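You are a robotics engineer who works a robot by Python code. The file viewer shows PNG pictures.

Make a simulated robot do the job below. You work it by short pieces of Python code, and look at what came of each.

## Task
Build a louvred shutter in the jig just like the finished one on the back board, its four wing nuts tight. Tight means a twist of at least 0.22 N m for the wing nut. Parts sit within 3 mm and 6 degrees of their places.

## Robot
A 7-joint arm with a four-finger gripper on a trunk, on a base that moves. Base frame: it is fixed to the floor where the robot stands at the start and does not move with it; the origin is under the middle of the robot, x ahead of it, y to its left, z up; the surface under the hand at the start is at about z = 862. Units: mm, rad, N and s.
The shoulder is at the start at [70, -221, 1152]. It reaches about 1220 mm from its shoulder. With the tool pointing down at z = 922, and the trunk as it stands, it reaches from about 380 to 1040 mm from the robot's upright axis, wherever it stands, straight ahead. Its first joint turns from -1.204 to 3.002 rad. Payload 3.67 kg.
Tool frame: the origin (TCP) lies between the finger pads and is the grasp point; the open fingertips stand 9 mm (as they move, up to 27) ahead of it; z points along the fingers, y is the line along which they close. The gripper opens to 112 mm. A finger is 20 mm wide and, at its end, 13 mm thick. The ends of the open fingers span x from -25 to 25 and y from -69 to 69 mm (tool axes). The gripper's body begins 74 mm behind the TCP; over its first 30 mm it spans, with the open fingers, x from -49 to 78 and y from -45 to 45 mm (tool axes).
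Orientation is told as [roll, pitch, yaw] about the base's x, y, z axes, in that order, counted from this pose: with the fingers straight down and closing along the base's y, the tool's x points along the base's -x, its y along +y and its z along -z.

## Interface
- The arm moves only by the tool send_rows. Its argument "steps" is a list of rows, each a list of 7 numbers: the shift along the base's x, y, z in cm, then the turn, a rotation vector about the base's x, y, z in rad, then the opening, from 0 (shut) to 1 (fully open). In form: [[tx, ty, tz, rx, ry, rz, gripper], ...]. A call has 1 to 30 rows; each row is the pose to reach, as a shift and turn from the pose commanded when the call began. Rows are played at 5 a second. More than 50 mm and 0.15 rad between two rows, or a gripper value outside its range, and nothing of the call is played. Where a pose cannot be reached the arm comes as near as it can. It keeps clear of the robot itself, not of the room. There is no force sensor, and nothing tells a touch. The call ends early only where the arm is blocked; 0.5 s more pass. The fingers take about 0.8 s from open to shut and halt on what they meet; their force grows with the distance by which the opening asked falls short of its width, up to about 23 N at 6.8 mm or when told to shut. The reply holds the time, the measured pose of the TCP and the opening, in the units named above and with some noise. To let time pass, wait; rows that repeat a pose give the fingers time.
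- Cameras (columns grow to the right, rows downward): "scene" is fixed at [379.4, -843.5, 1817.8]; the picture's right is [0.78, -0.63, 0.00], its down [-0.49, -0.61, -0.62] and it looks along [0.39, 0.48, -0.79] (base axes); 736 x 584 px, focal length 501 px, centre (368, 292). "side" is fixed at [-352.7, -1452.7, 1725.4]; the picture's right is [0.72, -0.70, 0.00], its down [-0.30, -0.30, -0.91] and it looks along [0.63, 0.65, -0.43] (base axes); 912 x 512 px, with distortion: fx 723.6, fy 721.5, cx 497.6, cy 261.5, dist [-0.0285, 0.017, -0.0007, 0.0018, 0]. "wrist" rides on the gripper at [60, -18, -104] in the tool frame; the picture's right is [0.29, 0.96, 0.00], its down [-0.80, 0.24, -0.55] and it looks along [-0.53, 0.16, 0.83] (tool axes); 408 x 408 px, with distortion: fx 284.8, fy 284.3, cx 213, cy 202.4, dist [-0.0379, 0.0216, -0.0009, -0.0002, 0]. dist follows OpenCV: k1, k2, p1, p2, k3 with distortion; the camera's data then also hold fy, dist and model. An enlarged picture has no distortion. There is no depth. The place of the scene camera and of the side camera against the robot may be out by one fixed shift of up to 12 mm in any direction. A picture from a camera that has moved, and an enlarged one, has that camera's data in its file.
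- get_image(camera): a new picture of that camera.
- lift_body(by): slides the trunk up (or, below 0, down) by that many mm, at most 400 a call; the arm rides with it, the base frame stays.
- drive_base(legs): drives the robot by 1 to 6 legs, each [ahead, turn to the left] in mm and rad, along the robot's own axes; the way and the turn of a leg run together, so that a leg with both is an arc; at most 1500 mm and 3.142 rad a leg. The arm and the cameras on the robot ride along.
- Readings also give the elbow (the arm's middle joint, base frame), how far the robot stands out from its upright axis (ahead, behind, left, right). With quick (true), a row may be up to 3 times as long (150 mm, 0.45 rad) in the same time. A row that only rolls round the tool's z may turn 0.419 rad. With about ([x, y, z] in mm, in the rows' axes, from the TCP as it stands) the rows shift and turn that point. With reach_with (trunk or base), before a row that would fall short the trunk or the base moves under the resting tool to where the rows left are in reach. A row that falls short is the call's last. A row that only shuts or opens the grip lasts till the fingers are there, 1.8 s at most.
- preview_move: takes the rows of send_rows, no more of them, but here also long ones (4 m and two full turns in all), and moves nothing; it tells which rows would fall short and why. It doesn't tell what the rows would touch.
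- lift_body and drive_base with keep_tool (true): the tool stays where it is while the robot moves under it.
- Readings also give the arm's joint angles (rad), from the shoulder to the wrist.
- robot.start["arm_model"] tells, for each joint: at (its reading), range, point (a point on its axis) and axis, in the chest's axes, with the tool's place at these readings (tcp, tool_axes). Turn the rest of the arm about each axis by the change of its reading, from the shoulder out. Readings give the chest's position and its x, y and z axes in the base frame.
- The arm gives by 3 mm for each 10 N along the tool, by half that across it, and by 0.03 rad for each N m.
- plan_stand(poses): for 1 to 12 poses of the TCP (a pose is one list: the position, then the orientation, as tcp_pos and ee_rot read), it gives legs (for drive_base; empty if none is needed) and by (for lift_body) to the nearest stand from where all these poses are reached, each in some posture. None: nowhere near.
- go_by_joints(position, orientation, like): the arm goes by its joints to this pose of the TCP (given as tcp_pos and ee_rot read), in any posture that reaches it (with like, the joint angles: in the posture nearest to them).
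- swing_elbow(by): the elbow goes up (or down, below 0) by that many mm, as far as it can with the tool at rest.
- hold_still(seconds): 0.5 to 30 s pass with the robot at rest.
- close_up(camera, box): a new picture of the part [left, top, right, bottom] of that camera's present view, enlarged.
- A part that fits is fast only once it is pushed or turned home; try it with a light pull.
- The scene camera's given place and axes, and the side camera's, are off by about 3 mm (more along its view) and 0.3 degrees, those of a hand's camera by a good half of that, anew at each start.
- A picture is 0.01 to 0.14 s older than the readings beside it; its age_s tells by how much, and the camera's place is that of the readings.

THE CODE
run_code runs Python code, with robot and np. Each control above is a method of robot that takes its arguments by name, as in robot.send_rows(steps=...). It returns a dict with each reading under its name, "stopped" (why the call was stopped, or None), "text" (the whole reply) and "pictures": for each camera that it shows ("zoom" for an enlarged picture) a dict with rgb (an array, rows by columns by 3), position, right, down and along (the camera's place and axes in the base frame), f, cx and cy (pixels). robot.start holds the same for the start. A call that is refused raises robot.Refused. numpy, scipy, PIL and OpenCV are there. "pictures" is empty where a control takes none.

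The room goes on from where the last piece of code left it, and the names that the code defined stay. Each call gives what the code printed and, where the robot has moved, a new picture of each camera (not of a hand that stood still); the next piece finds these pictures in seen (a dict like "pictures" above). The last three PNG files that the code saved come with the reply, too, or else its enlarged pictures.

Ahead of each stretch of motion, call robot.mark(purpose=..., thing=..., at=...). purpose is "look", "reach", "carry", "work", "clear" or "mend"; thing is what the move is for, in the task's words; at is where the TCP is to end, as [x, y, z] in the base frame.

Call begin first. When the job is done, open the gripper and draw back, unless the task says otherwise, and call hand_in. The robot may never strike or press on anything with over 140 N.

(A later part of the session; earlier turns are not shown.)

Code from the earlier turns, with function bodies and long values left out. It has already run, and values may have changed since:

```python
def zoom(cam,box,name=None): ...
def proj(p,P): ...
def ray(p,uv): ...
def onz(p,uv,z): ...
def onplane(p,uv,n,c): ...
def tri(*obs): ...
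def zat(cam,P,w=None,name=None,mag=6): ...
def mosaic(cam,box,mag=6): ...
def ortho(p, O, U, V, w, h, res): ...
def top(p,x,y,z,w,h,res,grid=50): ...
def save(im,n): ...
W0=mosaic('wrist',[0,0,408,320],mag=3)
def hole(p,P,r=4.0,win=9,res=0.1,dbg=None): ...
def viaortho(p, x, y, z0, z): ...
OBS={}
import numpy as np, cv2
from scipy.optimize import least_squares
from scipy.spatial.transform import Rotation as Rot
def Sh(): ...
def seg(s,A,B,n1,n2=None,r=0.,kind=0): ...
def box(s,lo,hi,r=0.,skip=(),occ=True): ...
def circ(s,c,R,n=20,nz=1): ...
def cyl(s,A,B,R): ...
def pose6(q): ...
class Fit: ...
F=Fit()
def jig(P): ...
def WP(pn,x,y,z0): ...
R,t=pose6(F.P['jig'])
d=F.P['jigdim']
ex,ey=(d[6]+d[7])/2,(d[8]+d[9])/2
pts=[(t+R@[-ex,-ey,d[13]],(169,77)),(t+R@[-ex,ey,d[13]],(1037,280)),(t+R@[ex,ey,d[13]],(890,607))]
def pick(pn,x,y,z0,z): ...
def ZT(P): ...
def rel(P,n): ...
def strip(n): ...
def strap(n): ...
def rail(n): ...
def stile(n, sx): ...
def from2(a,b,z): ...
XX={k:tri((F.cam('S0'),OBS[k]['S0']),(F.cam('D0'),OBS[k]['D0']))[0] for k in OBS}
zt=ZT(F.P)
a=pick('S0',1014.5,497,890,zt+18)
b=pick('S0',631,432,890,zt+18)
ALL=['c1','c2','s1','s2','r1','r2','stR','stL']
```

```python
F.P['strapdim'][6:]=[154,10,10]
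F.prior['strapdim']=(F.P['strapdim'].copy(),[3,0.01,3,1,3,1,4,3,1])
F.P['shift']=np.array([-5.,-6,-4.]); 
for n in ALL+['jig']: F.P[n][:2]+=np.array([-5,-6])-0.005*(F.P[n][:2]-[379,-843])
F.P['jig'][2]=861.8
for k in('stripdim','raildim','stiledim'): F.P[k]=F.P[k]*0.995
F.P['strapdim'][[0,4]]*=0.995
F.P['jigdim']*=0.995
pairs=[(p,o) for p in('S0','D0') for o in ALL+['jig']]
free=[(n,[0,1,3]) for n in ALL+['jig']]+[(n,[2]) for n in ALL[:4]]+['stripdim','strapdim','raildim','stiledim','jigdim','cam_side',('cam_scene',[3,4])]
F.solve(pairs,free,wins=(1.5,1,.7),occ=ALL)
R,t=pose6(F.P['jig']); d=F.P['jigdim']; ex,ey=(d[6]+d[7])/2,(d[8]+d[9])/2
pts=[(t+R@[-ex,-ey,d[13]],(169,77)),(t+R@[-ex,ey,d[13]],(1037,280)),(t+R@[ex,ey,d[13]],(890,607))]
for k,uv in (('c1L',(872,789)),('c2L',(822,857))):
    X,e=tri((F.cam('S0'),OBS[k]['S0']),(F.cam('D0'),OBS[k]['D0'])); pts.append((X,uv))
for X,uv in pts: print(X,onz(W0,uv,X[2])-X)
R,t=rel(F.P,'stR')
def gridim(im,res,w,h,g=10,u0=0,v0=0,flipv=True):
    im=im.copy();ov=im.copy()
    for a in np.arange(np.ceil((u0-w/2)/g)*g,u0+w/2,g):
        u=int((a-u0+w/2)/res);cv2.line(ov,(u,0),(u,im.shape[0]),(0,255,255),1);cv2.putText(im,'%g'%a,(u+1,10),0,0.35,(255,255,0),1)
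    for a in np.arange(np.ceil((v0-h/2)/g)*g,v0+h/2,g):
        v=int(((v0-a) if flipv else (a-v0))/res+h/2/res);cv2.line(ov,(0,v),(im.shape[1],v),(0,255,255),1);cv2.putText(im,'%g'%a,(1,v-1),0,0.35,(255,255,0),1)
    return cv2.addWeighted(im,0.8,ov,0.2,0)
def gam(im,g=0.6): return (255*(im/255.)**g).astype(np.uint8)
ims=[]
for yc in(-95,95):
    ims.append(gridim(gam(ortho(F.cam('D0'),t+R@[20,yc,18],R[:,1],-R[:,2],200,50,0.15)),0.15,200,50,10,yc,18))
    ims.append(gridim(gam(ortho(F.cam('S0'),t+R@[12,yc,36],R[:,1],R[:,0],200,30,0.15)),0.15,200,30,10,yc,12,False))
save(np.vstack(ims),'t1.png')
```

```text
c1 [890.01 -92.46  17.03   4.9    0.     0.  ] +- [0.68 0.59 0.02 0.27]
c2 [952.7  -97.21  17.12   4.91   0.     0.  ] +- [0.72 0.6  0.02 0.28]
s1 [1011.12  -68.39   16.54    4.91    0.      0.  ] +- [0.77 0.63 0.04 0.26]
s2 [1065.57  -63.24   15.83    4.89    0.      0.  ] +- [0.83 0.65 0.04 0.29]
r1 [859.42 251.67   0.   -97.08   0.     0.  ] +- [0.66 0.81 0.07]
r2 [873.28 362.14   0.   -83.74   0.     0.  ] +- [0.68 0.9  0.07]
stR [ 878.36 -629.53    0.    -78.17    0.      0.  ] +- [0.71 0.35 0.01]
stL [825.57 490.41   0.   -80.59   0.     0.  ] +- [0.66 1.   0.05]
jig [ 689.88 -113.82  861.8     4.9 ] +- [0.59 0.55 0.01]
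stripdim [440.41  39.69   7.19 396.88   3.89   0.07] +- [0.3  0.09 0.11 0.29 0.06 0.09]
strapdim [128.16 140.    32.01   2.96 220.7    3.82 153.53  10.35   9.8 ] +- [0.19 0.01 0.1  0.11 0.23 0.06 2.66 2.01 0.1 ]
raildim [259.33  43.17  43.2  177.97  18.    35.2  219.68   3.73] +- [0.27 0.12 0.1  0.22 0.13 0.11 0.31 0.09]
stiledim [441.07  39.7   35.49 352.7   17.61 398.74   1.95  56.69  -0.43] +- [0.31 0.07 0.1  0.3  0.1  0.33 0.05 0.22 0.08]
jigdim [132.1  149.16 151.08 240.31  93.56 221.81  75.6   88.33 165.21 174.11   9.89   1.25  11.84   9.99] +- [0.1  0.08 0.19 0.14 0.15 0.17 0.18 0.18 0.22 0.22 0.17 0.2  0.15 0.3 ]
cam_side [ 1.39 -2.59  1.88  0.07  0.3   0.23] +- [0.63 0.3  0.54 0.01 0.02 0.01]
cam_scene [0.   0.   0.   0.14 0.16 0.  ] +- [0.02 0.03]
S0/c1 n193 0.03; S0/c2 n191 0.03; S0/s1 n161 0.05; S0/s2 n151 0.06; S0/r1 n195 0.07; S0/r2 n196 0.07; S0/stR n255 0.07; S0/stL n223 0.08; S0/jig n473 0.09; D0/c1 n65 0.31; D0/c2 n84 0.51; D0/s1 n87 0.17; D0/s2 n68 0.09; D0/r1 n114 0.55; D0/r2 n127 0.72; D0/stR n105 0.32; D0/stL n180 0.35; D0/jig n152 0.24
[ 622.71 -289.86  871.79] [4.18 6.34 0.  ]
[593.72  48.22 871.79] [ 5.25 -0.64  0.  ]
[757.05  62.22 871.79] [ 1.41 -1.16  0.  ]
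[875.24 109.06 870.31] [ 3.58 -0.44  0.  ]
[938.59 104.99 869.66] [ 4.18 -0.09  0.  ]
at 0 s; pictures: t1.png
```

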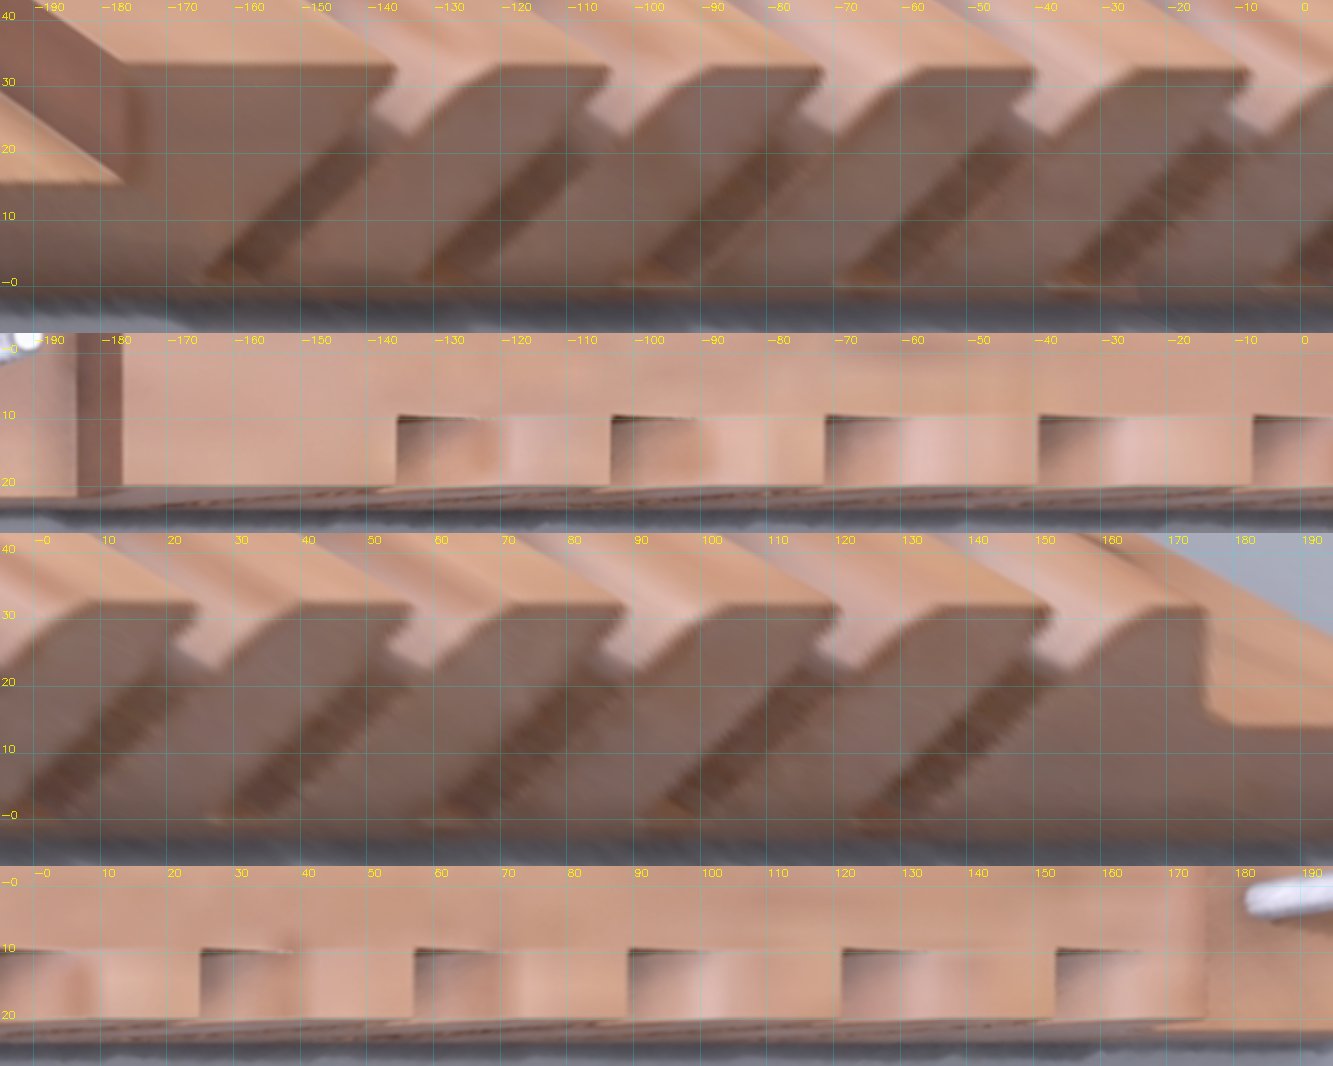

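```python
F.P['cam_side']=np.array([-1.8,-5.06,-2.35+2.5,-0.03,-0.01,0.24]);F.P['cam_scene']=np.zeros(6)
F.solve([('S0',o) for o in ALL+['jig']],[(n,[0,1,3]) for n in ALL+['jig']],wins=(4,3,2,1),occ=ALL,verbose=False)
F.solve([('D0',o) for o in ALL+['jig']],['cam_side'],wins=(8,5,3,2,1),occ=ALL)
F.solve(pairs,free,wins=(1.5,1,.7,.7),occ=ALL)
```

```text
cam_side [-1.92 -1.15 -0.98 -0.09 -0.08  0.17] +- [0.33 0.14 0.32 0.01 0.01 0.01]
D0/c1 n192 0.27; D0/c2 n192 0.35; D0/s1 n146 0.32; D0/s2 n144 0.34; D0/r1 n299 0.20; D0/r2 n228 0.10; D0/stR n234 0.16; D0/stL n191 0.21; D0/jig n494 0.39
c1 [891.19 -91.36  16.04   4.91   0.     0.  ] +- [0.54 0.48 0.02 0.12]
c2 [954.08 -95.99  16.     4.92   0.     0.  ] +- [0.58 0.49 0.02 0.13]
s1 [1012.08  -66.36   15.77    4.92    0.      0.  ] +- [0.62 0.53 0.04 0.16]
s2 [1066.14  -61.65   15.65    4.92    0.      0.  ] +- [0.66 0.54 0.04 0.17]
r1 [859.41 252.25   0.   -97.15   0.     0.  ] +- [0.53 0.67 0.05]
r2 [873.19 362.6    0.   -83.75   0.     0.  ] +- [0.55 0.75 0.05]
stR [ 879.07 -629.46    0.    -78.17    0.      0.  ] +- [0.57 0.3  0.01]
stL [826.19 491.09   0.   -80.54   0.     0.  ] +- [0.53 0.84 0.04]
jig [ 689.43 -113.74  861.8     4.91] +- [0.47 0.46 0.01]
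stripdim [441.13  39.84   7.29 397.48   3.86  -0.  ] +- [0.24 0.07 0.07 0.23 0.05 0.08]
strapdim [127.02 140.    32.16   3.36 220.79   2.72 150.06  10.06   9.79] +- [0.2  0.01 0.09 0.09 0.23 0.1  0.35 0.32 0.07]
raildim [260.56  43.42  43.35 179.36  18.22  35.32 220.88   3.77] +- [0.19 0.09 0.07 0.17 0.09 0.07 0.21 0.07]
stiledim [441.52  39.76  35.46 353.    17.46 399.22   1.92  56.35  -0.45] +- [0.26 0.06 0.08 0.25 0.08 0.27 0.05 0.17 0.07]
jigdim [131.4  150.17 151.04 240.41  92.71 221.77  74.72  89.39 165.14 174.24   9.46   1.27  12.32   9.52] +- [0.09 0.06 0.14 0.12 0.11 0.14 0.13 0.13 0.16 0.16 0.14 0.16 0.1  0.16]
cam_side [-4.5  -1.15 -0.2  -0.03 -0.01  0.19] +- [0.46 0.23 0.34 0.01 0.01 0.01]
cam_scene [0.   0.   0.   0.14 0.14 0.  ] +- [0.02 0.03]
S0/c1 n193 0.04; S0/c2 n191 0.04; S0/s1 n171 0.10; S0/s2 n164 0.07; S0/r1 n192 0.05; S0/r2 n195 0.10; S0/stR n253 0.07; S0/stL n223 0.07; S0/jig n562 0.08; D0/c1 n193 0.08; D0/c2 n192 0.07; D0/s1 n179 0.18; D0/s2 n174 0.19; D0/r1 n302 0.10; D0/r2 n230 0.07; D0/stR n236 0.07; D0/stL n194 0.12; D0/jig n519 0.12
at 0 s; pictures: none, as the robot has not moved
```

```python
m=np.ones(W0['rgb'].shape[:2],np.uint8)
cv2.fillPoly(m,[np.array([(0,280),(150,205),(290,235),(275,580),(225,620),(220,680),(330,690),(420,760),(435,820),(900,890),(1070,930),(910,730),(970,630),(1005,630),(1000,585),(1070,470),(1224,500),(1224,960),(0,960)])],0)
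W0['mask']=m
F.P['n_W0']=np.zeros(6)
R,t=pose6(F.P['jig']); d=F.P['jigdim']; ex,ey=(d[6]+d[7])/2,(d[8]+d[9])/2
pts=[(t+R@[-ex,-ey,d[13]],(169,77)),(t+R@[-ex,ey,d[13]],(1037,280)),(t+R@[ex,ey,d[13]],(890,607))]
for k,uv in (('c1L',(872,789)),('c2L',(822,857))):
    X,e=tri((F.cam('S0'),OBS[k]['S0']),(F.cam('D0'),OBS[k]['D0'])); pts.append((X,uv))
def f(x):
    P=dict(F.P);P['n_W0']=x;c=F.cam('W0',P)
    return np.concatenate([proj(c,X)[0]-uv for X,uv in pts]+[x[3:]/0.3])
o=least_squares(f,np.zeros(6));print(o.x,o.fun);F.P['n_W0']=o.x
F.prior['n_W0']=(np.zeros(6),[20,20,20,.5,.5,.5])
F.solve([('W0',o) for o in('jig','c1','c2')],['n_W0'],wins=(2,1,.7),occ=ALL)
save(F.draw('W0',['jig','c1','c2'],maxw=1100),'t1.png')
```

```text
[-3.26 -1.88  7.62 -0.14  0.45  0.  ] [-0.    0.28  0.21 -0.96  0.6   2.05 -0.44 -0.58 -0.59 -0.9  -0.48  1.5   0.  ]
n_W0 [-6.66 -2.33  4.45 -0.1   0.02 -0.06] +- [0.31 0.36 0.2  0.04 0.04 0.02]
W0/jig n164 0.15; W0/c1 n128 0.08; W0/c2 n80 0.09
at 0 s; pictures: t1.png
```

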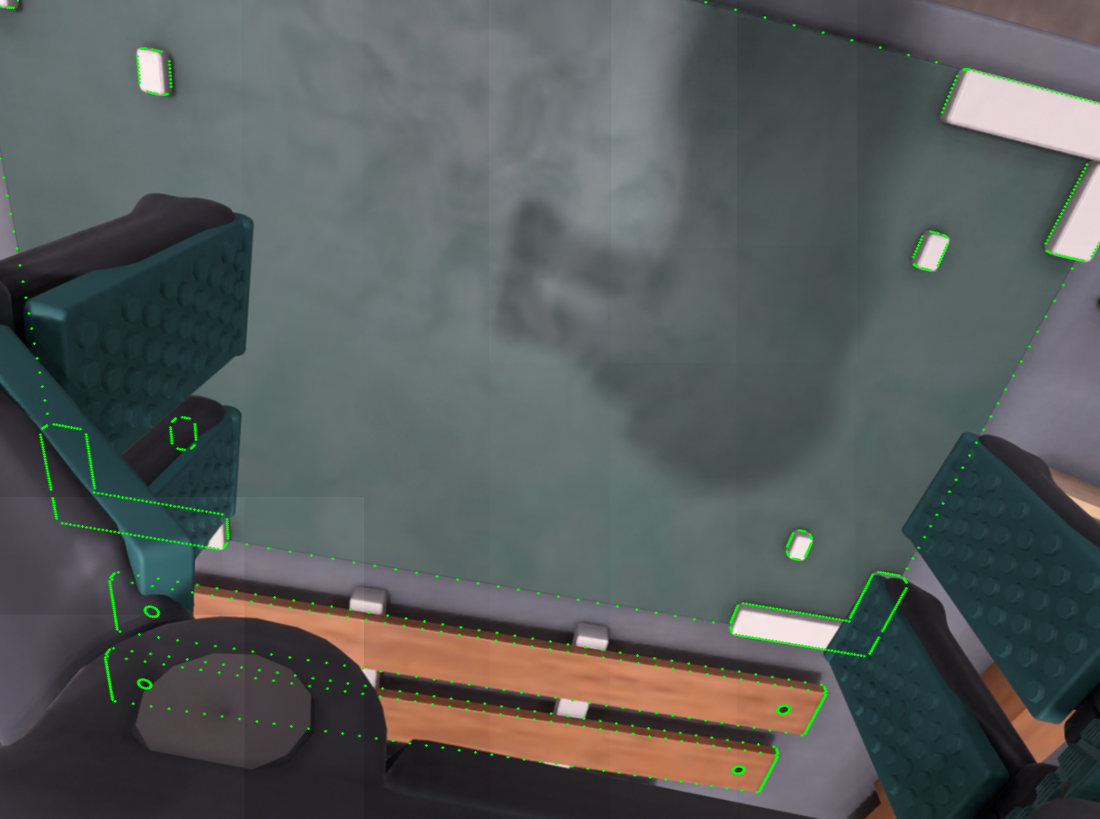

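```python
for i in range(4):
    r=robot.get_image(camera='wrist'); p=r['pictures']['wrist']; print([k for k in r],p['position'],np.array(p['along'])*1000,np.array(p['right'])*1000)
print(r['text'])
print(W0['position'],W0['along']*1000)
T0=np.array([626.3,-108.4,1125.0])
ims=[]
for pn in('S0','D0'):
    c=F.cam(pn);uv=proj(c,T0+[0,0,35])[0].astype(int)
    k=250 if pn=='S0' else 230
    ims.append(cv2.resize(gam(c['rgb'][uv[1]-k:uv[1]+k,uv[0]-k:uv[0]+k],0.6),(700,700),interpolation=cv2.INTER_CUBIC))
save(np.hstack(ims),'t1.png')
print(robot.preview_move(steps=[[0,0,-1,0,0,0,1]]))
```

```text
['stopped', 'text', 'taken', 'pictures'] [ 567.9 -127.4 1227.6] [ 530.8  159.7 -832.3] [-288.5  957.5   -0.2]
['stopped', 'text', 'taken', 'pictures'] [ 567.9 -127.4 1227.6] [ 530.8  159.7 -832.3] [-288.5  957.5   -0.2]
['stopped', 'text', 'taken', 'pictures'] [ 567.9 -127.4 1227.6] [ 530.8  159.7 -832.3] [-288.5  957.5   -0.2]
['stopped', 'text', 'taken', 'pictures'] [ 567.9 -127.4 1227.6] [ 530.8  159.7 -832.3] [-288.5  957.5   -0.2]
taken
[ 567.9 -127.4 1227.6] [ 530.8  159.7 -832.3]
{'stopped': None, 'text': 'every row is in reach', 'every row is in reach': '', 'pictures': {}}
at 0 s; pictures: scene, wrist, side, t1.png
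```

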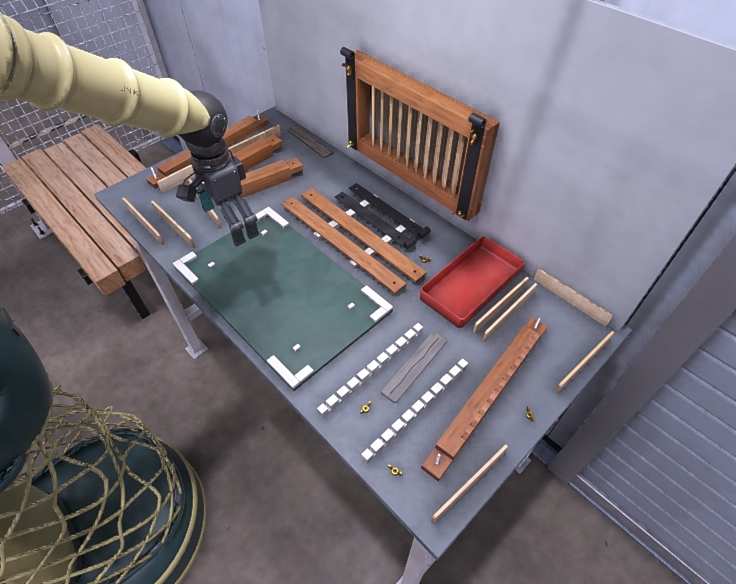

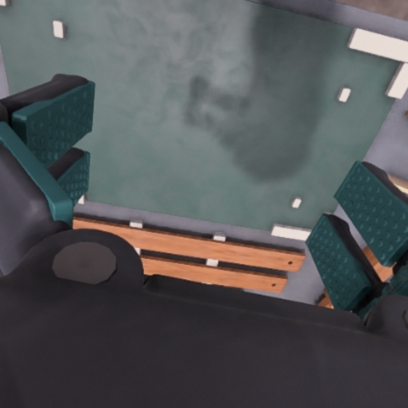

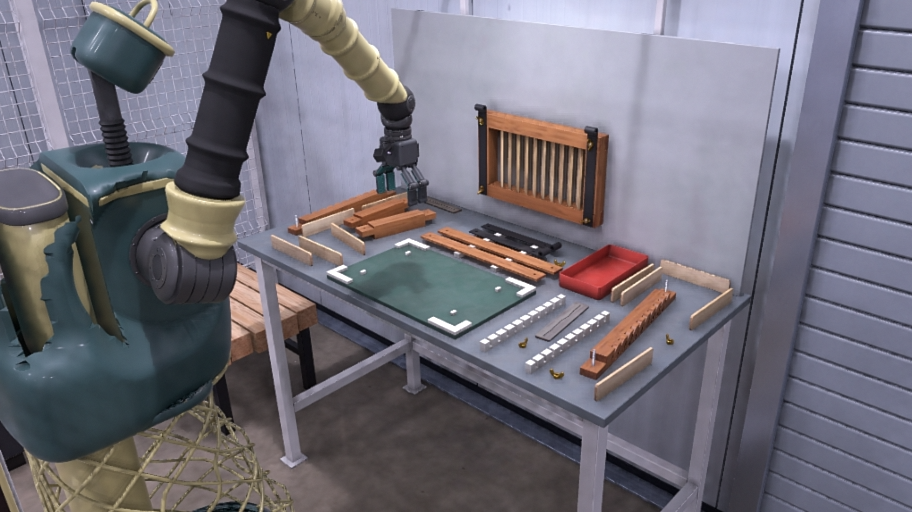

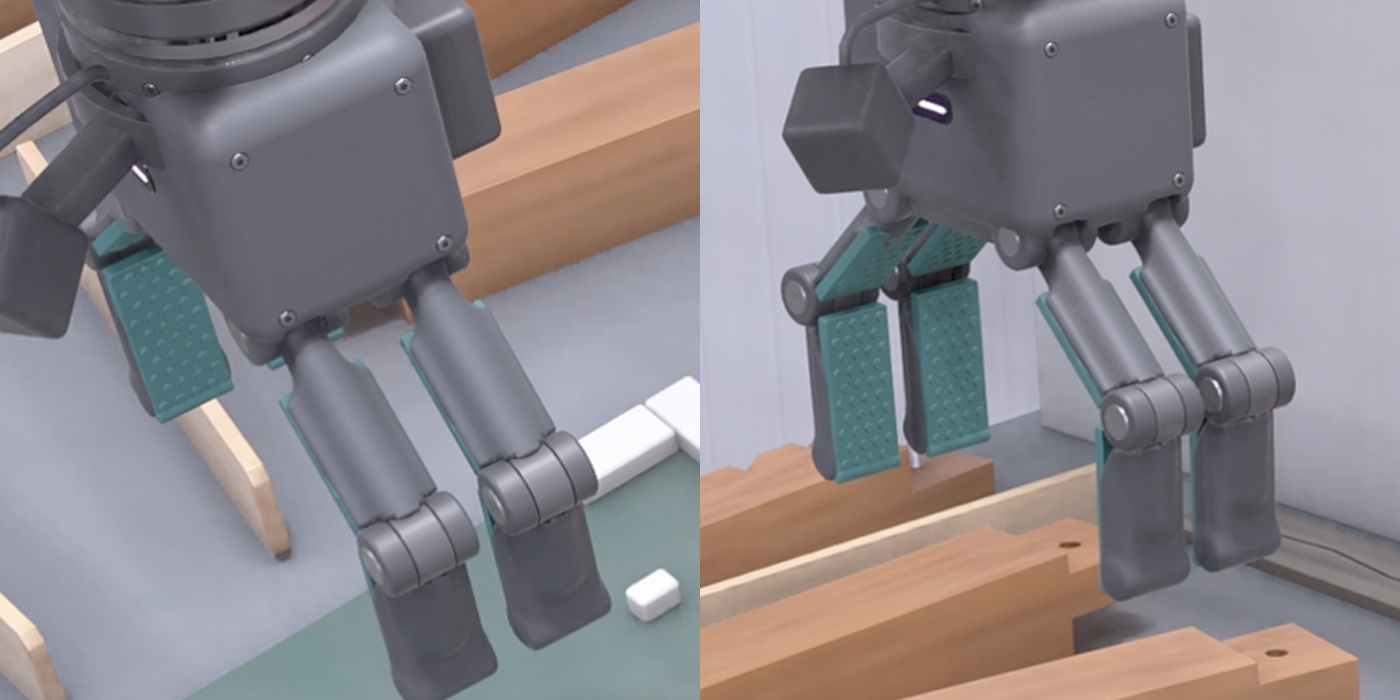

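```python
R0=np.diag([-1.,1,-1])
def Rtool(e): return Rot.from_euler('xyz',e).as_matrix()@R0
def camC(p):
    C=np.stack([p['right'],p['down'],p['along']],1).astype(float);U,_,Vt=np.linalg.svd(C);return U@Vt
Rst=np.array(robot.start['chest axes']).T@np.array(robot.start['arm_model']['tool_axes']).T
U,_,Vt=np.linalg.svd(Rst);Rst=U@Vt
MC=Rst.T@camC(W0); Mp=Rst.T@(W0['position']-T0); print(Mp)
def toolof(p):
    R=camC(p)@MC.T; return R,np.array(p['position'])-R@Mp
TP={'0':toolof(W0)}
def pads(key,opening):
    def f(P):
        xa,xb,dy,th,zt_,ln=P['paddim'];s=Sh()
        for sx in(-1,1):
            for sy in(-1,1):
                box(s,[sx*xa,sy*(opening/2+dy),zt_-ln],[sx*xb,sy*(opening/2+dy+th),zt_],0.4,skip=['-+'[sy>0]+'y'])
                s['box'].append((np.minimum([sx*xa,sy*(opening/2+2),zt_-ln-15],[sx*xb,sy*(opening/2+13),zt_-1]),np.maximum([sx*xa,sy*(opening/2+2),zt_-ln-15],[sx*xb,sy*(opening/2+13),zt_-1])))
        return s,TP[key]
    return f
F.P['paddim']=np.array([4.8,25.2,0,2.5,9,40.]);F.objs['pad0']=pads('0',112)
W0n=dict(W0);W0n['mask']=None;F.pics['W0n']=W0n
F.P['cam_wrist']=np.concatenate([camC(W0).T@[0,-0.9,1.7],np.zeros(3)])
# move the world to the hand camera's view
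dlt=np.array([6.66,2.33-0.9,-4.45+1.7])
for n in ALL+['jig']: F.P[n][:2]+=dlt[:2]
F.P['jig'][2]+=dlt[2];F.P['shift']+=dlt
F.P['n_W0'][:3]=0
F.solve([('W0n','pad0')],[('cam_wrist',[0,1,2]),('paddim',[0,1,5])],wins=(1.5,1,.6,.4),step=2)
ims=[F.draw(pn,['pad0'],scale=2.5,maxw=mw) for pn,mw in(('W0n',1000),('S0',600),('D0',600))]
save(ims[0],'t1.png');save(ims[1],'t2.png');save(ims[2],'t3.png')
```

```text
[  58.4   -18.96 -102.61]
cam_wrist [-1.02  2.3  -1.16  0.    0.    0.  ] +- [0.05 0.11 0.15]
paddim [ 4.78 24.93  0.    2.5   9.   40.06] +- [0.1  0.1  0.27]
W0n/pad0 n169 0.10
at 0 s; pictures: t1.png, t2.png, t3.png
```

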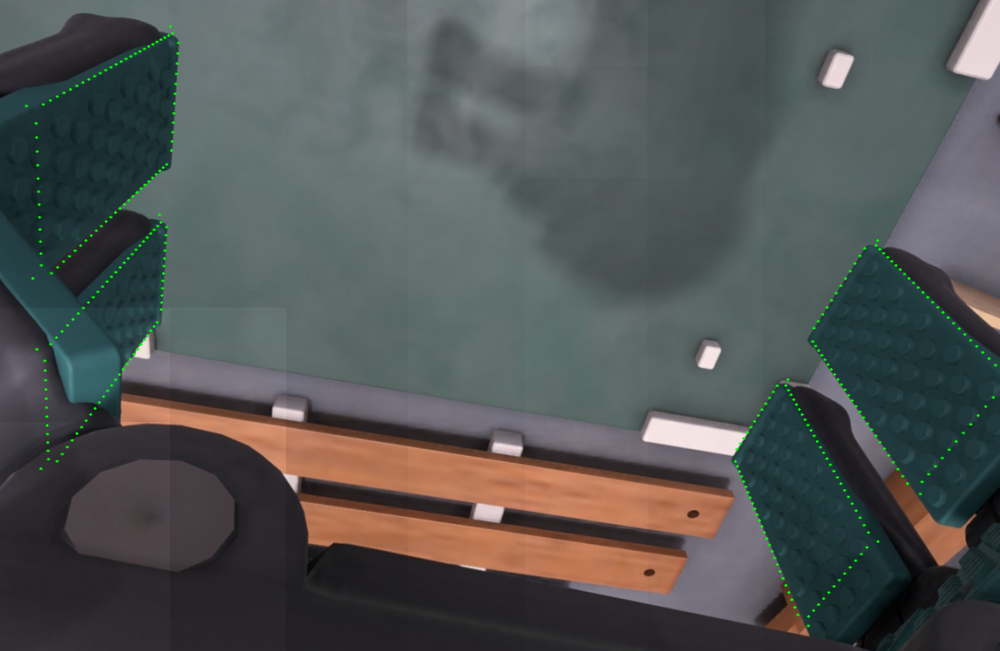

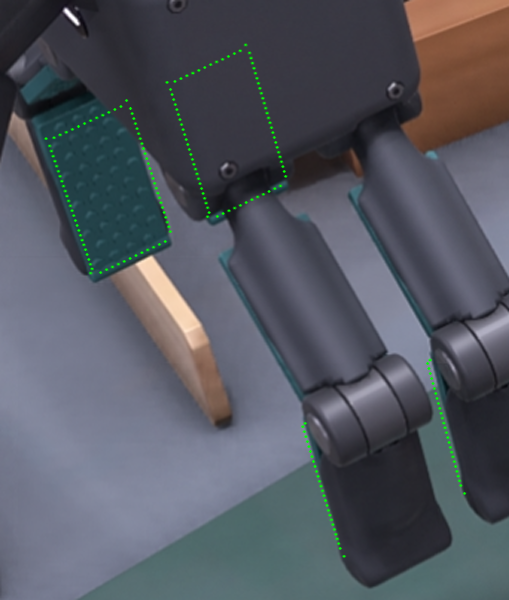

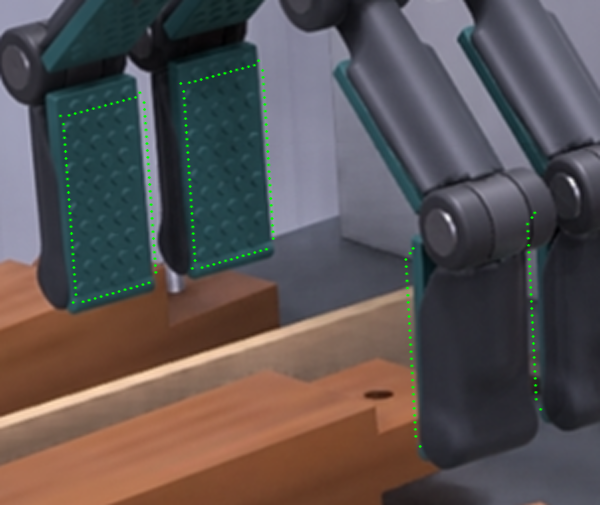

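```python
F.P['paddim'][5]=45;F.P['paddim'][3]=4
F.prior['paddim']=(np.array([5,25,0,4,9,45.]),[.3,.3,.3,1,.4,2])
F.P['n_W0']=np.zeros(6);F.prior['n_W0']=(np.zeros(6),[.01,.01,.01,.01,.01,.01])
F.prior['n_W0']=(np.zeros(6),[20,20,20,.5,.5,.5])
F.solve([('W0',o) for o in('jig','c1','c2')],['n_W0'],wins=(3,2,1,.7),occ=ALL); keepW=list(F.Ms)
sv=dict(F.P)
F.solve([('S0','pad0'),('D0','pad0')],['shift'],wins=(2.5,2,1.2,.8),step=2); keepP=list(F.Ms)
save(np.vstack([cv2.resize(F.draw(pn,['pad0'],scale=2.5,maxw=600),(600,560)) for pn in('S0','D0')]),'t1.png')
print(F.P['shift']-sv['shift'])
F.P=sv
F.P['n_W0']=np.zeros(6)
free=[(n,[0,1,3]) for n in ALL]+['jig']+[(n,[2]) for n in ALL[:4]]+['stripdim','strapdim','raildim','stiledim','jigdim','cam_side','cam_scene','shift','cam_wrist','paddim']
F.P['strapdim'][[0,5]]=[128,3.8]
F.solve(pairs+[('W0n','pad0')],free,wins=(1.5,),occ=ALL,keep=keepW+keepP,verbose=False)
F.solve(pairs+[('W0n','pad0'),('S0','pad0'),('D0','pad0')]+[('W0',o) for o in('jig','c1','c2')],free,wins=(1.2,.8,.7),occ=ALL)
```

```text
n_W0 [-1.52 -0.29 -0.54 -0.1   0.02 -0.06] +- [0.31 0.36 0.2  0.04 0.04 0.02]
W0/jig n164 0.15; W0/c1 n128 0.08; W0/c2 n80 0.09
shift [ 1.86 -5.77 -5.88] +- [0.14 0.23 0.15]
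S0/pad0 n83 0.35; D0/pad0 n156 0.21
[ 0.2  -1.2   0.87]
c1 [897.9  -89.55  16.08   4.93   0.     0.  ] +- [0.64 0.36 0.07 0.12]
c2 [960.52 -94.14  16.03   4.94   0.     0.  ] +- [0.78 0.42 0.07 0.13]
s1 [1018.3   -66.02   15.93    4.95    0.      0.  ] +- [0.91 0.5  0.08 0.16]
s2 [1072.11  -61.27   15.83    4.93    0.      0.  ] +- [1.03 0.56 0.08 0.17]
r1 [866.19 252.53   0.   -97.11   0.     0.  ] +- [0.74 0.85 0.08]
r2 [879.88 362.38   0.   -83.72   0.     0.  ] +- [0.85 1.08 0.08]
stR [ 886.02 -625.21    0.    -78.16    0.      0.  ] +- [0.85 1.14 0.07]
stL [833.04 490.24   0.   -80.5    0.     0.  ] +- [0.9  1.33 0.07]
jig [ 697.06 -111.91  861.35    4.93] +- [0.25 0.19 0.75 0.07]
stripdim [439.12  39.7    7.2  395.69   3.81  -0.  ] +- [0.94 0.11 0.06 0.85 0.04 0.07]
strapdim [127.71 140.    32.04   3.28 219.82   3.73 147.94   9.78   9.75] +- [0.31 0.01 0.11 0.09 0.49 0.05 0.44 0.32 0.08]
raildim [259.41  43.21  43.17 178.57  18.16  35.18 219.91   3.75] +- [0.57 0.13 0.11 0.41 0.09 0.1  0.51 0.07]
stiledim [439.64  39.58  35.32 351.53  17.4  397.52   1.91  56.15  -0.43] +- [0.96 0.1  0.11 0.78 0.09 0.87 0.05 0.21 0.07]
jigdim [130.82 149.53 150.31 239.25  92.2  220.75  74.32  89.04 164.32 173.5    9.76   1.53  12.09   9.79] +- [0.29 0.32 0.34 0.51 0.22 0.48 0.19 0.22 0.37 0.39 0.13 0.16 0.1  0.17]
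cam_side [-0.04  0.66 -0.75 -0.04 -0.02  0.2 ] +- [2.19 2.17 1.9  0.01 0.01 0.07]
cam_scene [ 0.79 -0.69 -1.13  0.13  0.11  0.01] +- [2.   1.95 1.92 0.02 0.03 0.07]
shift [ 2.99 -0.14 -7.54] +- [2.48 2.74 2.25]
cam_wrist [-0.8   2.33 -1.28  0.02 -0.1  -0.02] +- [0.16 0.26 0.47 0.03 0.04 0.06]
paddim [ 4.71 25.06  0.1   4.    9.14 46.18] +- [0.08 0.1  0.16 1.   0.39 0.25]
S0/c1 n193 0.05; S0/c2 n191 0.04; S0/s1 n176 0.08; S0/s2 n167 0.05; S0/r1 n192 0.05; S0/r2 n194 0.10; S0/stR n254 0.08; S0/stL n223 0.07; S0/jig n533 0.08; D0/c1 n193 0.07; D0/c2 n192 0.07; D0/s1 n182 0.12; D0/s2 n177 0.16; D0/r1 n302 0.10; D0/r2 n230 0.07; D0/stR n237 0.07; D0/stL n193 0.13; D0/jig n496 0.14; W0n/pad0 n97 0.14; S0/pad0 n40 0.39; D0/pad0 n81 0.20; W0/jig n154 0.09; W0/c1 n128 0.07; W0/c2 n80 0.07
at 0 s; pictures: t1.png
```

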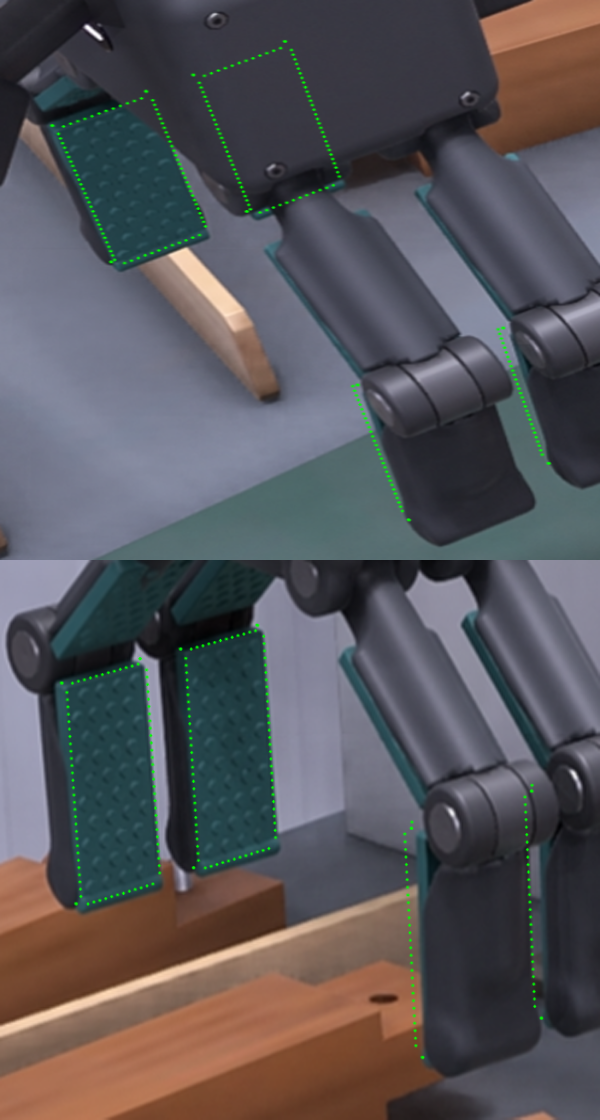

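```python
zt=ZT(F.P);print(zt)
def slatshape(P):
    L,H,T,c=P['slatdim'];s=Sh()   # along y, width along z (0..H), thickness x
    s['box'].append((np.array([-T/2,-L/2+1,1]),np.array([T/2,L/2-1,H-1])))
    pr=[(-L/2+c,0),(L/2-c,0),(L/2,c),(L/2,H-c),(L/2-c,H),(-L/2+c,H),(-L/2,H-c),(-L/2,c)]
    for i in range(8):
        a=np.array(pr[i]);b=np.array(pr[(i+1)%8]);d=(b-a)/np.linalg.norm(b-a);n=[0,d[1],-d[0]]
        for k in(-1,1): seg(s,[k*T/2,*a],[k*T/2,*b],[k,0,0],n)
        e=np.array(pr[i-1]);e=(a-e)/np.linalg.norm(a-e)
        if i in(4,5): seg(s,[-T/2,*a],[T/2,*a],[0,e[1],-e[0]],n)
    return s
def slat(n): return lambda P:(slatshape(P),rel(P,n))
F.P['slatdim']=np.array([198,40,6,3.])
s=F.cam('S0');d=F.cam('D0')
save(top(s,930,-620,zt+40,360,680,0.5,50),'t1.png')
save(top(d,790,330,zt+40,460,640,0.5,50),'t2.png')
```

```text
849.2606148170775
at 0 s; pictures: t1.png, t2.png
```

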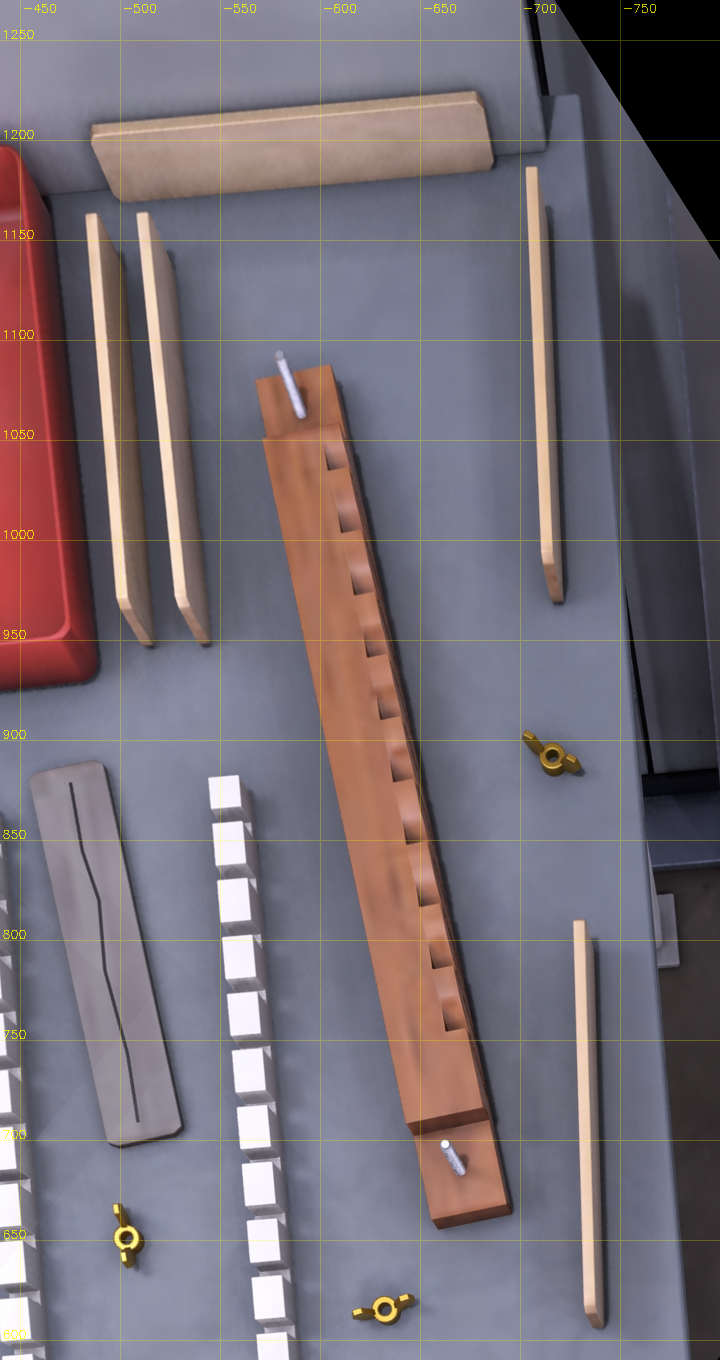

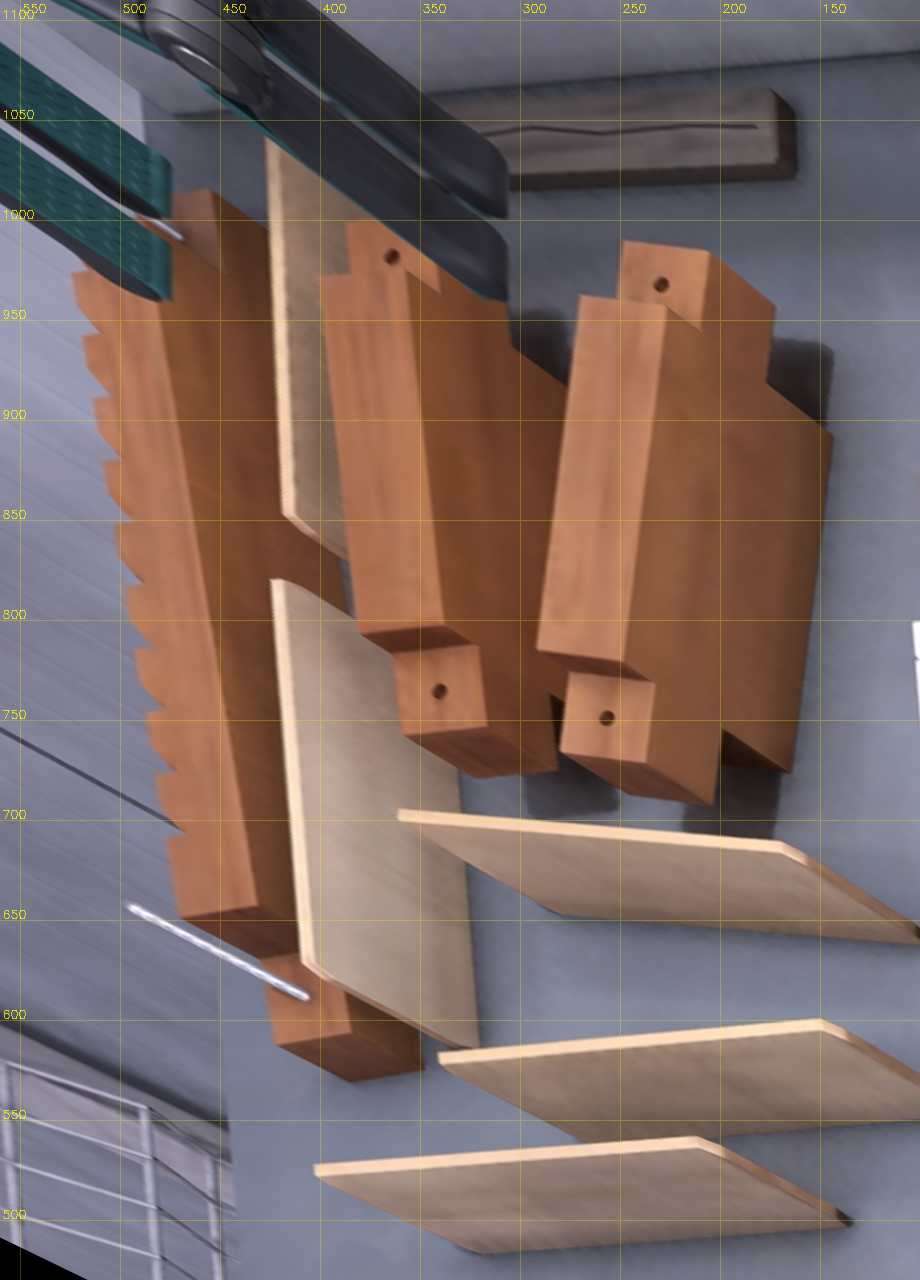

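```python
init={'A':((1186,-705.5),(994,-714)),'B':((810,-729.5),(617,-735)),'C':((1206,-487),(1222,-678)),'D':((1163,-486),(972,-501.5)),'E':((1163,-511),(972,-530.5)),
      'F':((1043,425),(852,416.5)),'G':((820,422),(629,407)),'H':((703,361),(687,169)),'I':((581,340),(598,150)),'J':((525,403),(540,212))}
SL=[]
for k,(a,b) in init.items():
    n='sl'+k;F.P[n]=from2(a,b,0);F.objs[n]=slat(n);SL.append(n)
F.solve([(p,o) for p in('S0','D0') for o in SL],[(n,[0,1,3]) for n in SL]+['slatdim'],wins=(2.5,1.5,1,.7),occ=ALL+SL)
p1=zoom('scene',[520,250,640,345],'zC');p1['cam']='scene';F.pics['zC']=p1
save(F.draw('S0',['slC','slD','slE','slA'],occ=SL,scale=2),'t1.png')
save(F.draw('D0',['slC','slD','slE','slA'],occ=SL,scale=2,pad=80),'t2.png')
```

```text
slA [1091.08 -709.45    0.    -87.68    0.      0.  ] +- [0.18 0.04 0.03]
slB [ 713.94 -732.04    0.    -88.4     0.      0.  ] +- [0.14 0.04 0.03]
slC [1214.43 -581.9     0.      5.16    0.      0.  ] +- [0.07 0.1  0.07]
slD [1067.81 -492.96    0.    -85.37    0.      0.  ] +- [0.17 0.05 0.03]
slE [1068.64 -520.38    0.    -84.24    0.      0.  ] +- [0.16 0.05 0.03]
slF [949.93 421.87   0.   -87.41   0.     0.  ] +- [0.16 0.1  0.07]
slG [725.3  415.8    0.   -85.43   0.     0.  ] +- [0.11 0.1  0.09]
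slH [695.66 266.63   0.    -4.93   0.     0.  ] +- [0.06 0.22 0.04]
slI [590.16 246.25   0.     5.09   0.     0.  ] +- [0.04 0.18 0.03]
slJ [532.81 308.34   0.     4.23   0.     0.  ] +- [0.04 0.18 0.03]
slatdim [197.71  39.13   5.76   2.55] +- [0.13 0.03 0.03 0.11]
S0/slA n150 0.05; S0/slB n154 0.06; S0/slC n152 0.33; S0/slD n151 0.07; S0/slE n149 0.06; S0/slF n97 0.11; S0/slG n106 0.26; S0/slH n103 0.14; S0/slI n152 0.08; S0/slJ n154 0.09; D0/slA n154 0.03; D0/slB n154 0.04; D0/slC n138 0.20; D0/slD n117 0.07; D0/slE n148 0.08; D0/slF n88 0.14; D0/slG n134 0.23; D0/slH n152 0.12; D0/slI n138 0.14; D0/slJ n153 0.15
at 0 s; pictures: t1.png, t2.png
```

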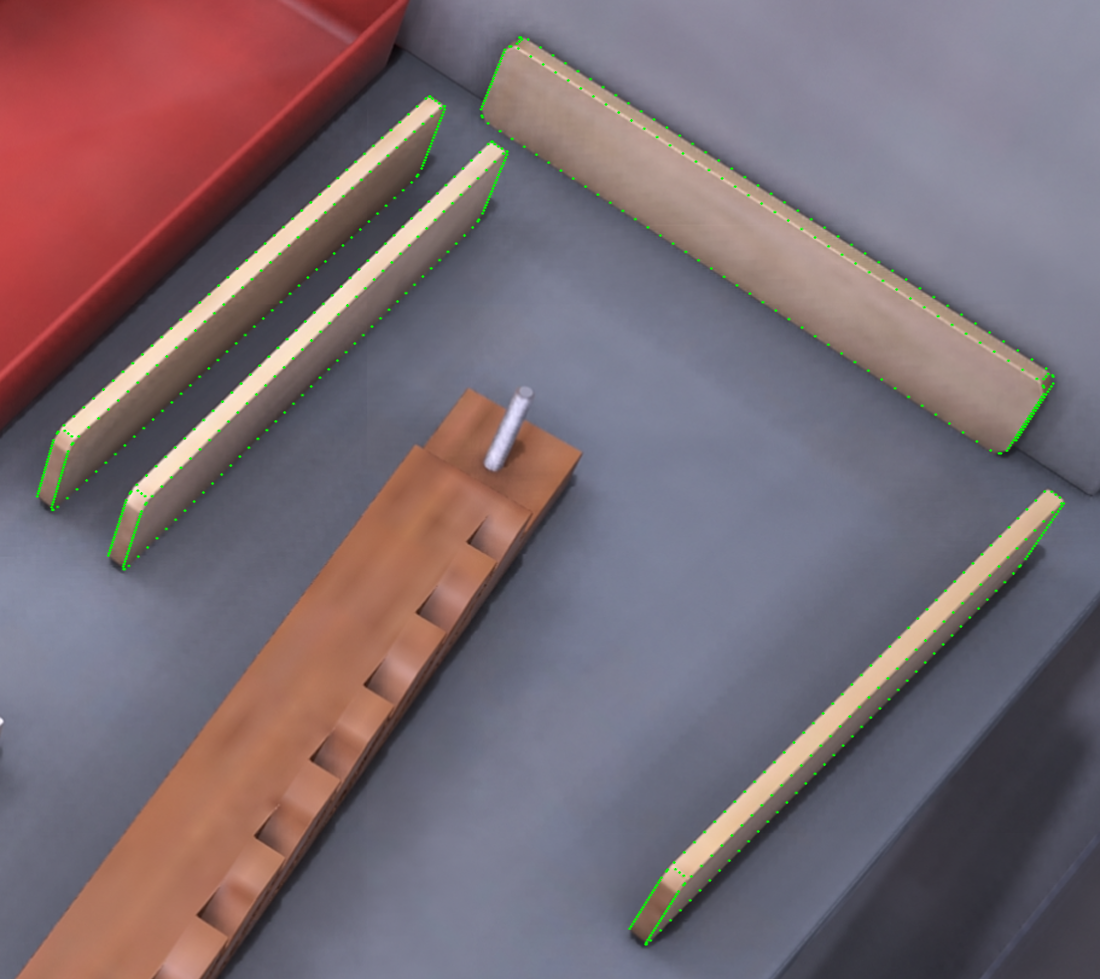

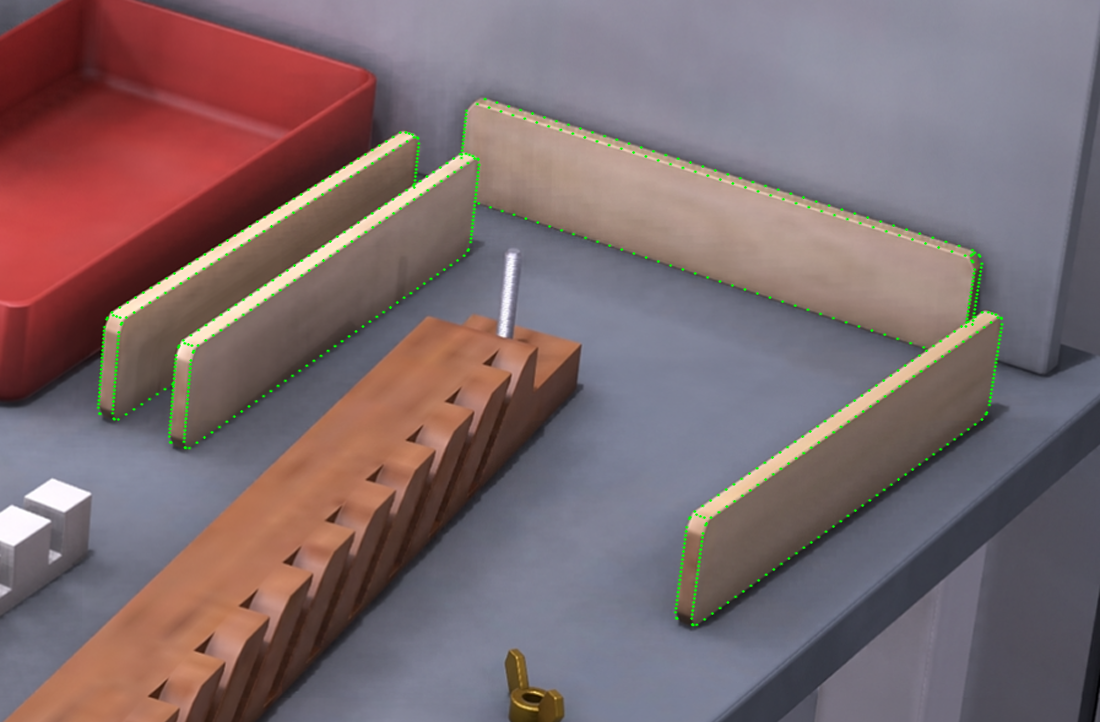

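```python
F.prior['slC']=(F.P['slC'].copy(),[5,5,1,3,0.01,10])
F.solve([(p,'slC') for p in('S0','D0')],[('slC',[0,1,2,3,5])],wins=(1.5,1,.7),occ=ALL+SL)
RJ,tJ=pose6(F.P['jig'])
def toJ(X): return (np.array(X)-tJ)@RJ
def frJ(X): return np.array(X)@RJ.T+tJ
print('slC in J',toJ(rel(F.P,'slC')[1]))
def topJ(c,x,y,z,w,h,res,g=10):
    im=gam(ortho(c,frJ([x,y,z]),-RJ[:,1],-RJ[:,0],w,h,res),0.75)
    return gridim(im,res,w,h,g,-y,x)   # labels along the top are -Y
s=F.cam('S0');d=F.cam('D0')
save(np.vstack([topJ(s,555,-510,-12.1,320,70,0.25),topJ(d,555,-510,-12.1,320,70,0.25)]),'t1.png')
for n in SL+ALL: print(n,toJ(rel(F.P,n)[1]),round(F.P[n][3]-F.P['jig'][3],2))
```

```text
slC [1214.26 -582.15    0.32    5.06    0.     -1.27] +- [0.16 0.11 0.12 0.05 0.17]
S0/slC n153 0.11; D0/slC n138 0.08
slC in J [ 474.91 -512.91  -11.77]
slA [ 341.26 -629.17  -12.09] -92.6
slB [ -36.42 -619.3   -12.09] -93.33
slC [ 474.91 -512.91  -11.77] 0.14
slD [ 336.67 -411.49  -12.09] -90.29
slE [ 335.14 -438.87  -12.09] -89.17
slF [297.77 510.09 -12.09] -92.34
slG [ 73.44 523.33 -12.09] -90.36
slH [ 31.11 377.25 -12.09] -9.86
slI [-75.75 366.01 -12.09] 0.17
slJ [-127.56  432.79  -12.09] -0.7
c1 [202.02   5.03   3.98] 0.01
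c2 [264.01  -4.92   3.94] 0.01
s1 [324.    18.14   3.84] 0.02
s2 [378.02  18.25   3.74] 0.01
r1 [199.8  348.57 -12.09] -102.04
r2 [222.87 456.84 -12.09] -88.64
stR [ 144.2  -527.63  -12.09] -83.08
stL [187.19 588.25 -12.09] -85.42
at 0 s; pictures: t1.png
```

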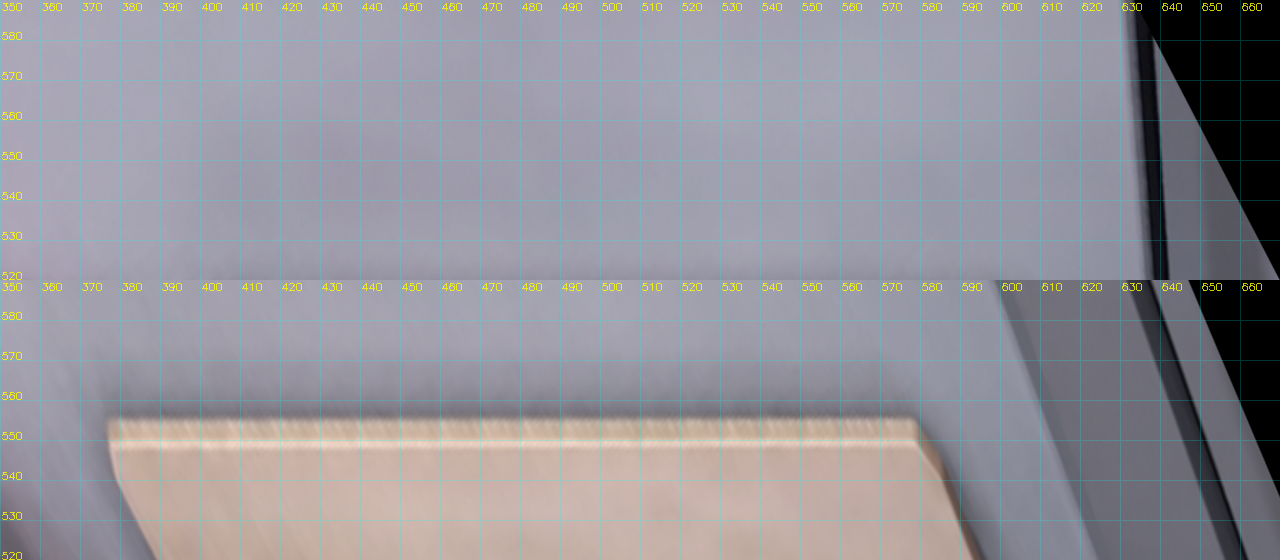

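```python
save(np.vstack([topJ(s,485,-510,-12.1,320,60,0.25),topJ(d,485,-510,-12.1,320,60,0.25)]),'t1.png')
def front(c,x,y,z,w,h,res,g=20):
    return gridim(gam(ortho(c,frJ([x,y,z]),-RJ[:,1],[0,0,-1],w,h,res),0.75),res,w,h,g,-y,z)
# nuts of the model
save(np.vstack([front(s,430,0,220,560,360,0.55),front(d,430,0,220,560,360,0.55)]),'t2.png')
```

```text
at 0 s; pictures: t1.png, t2.png
```

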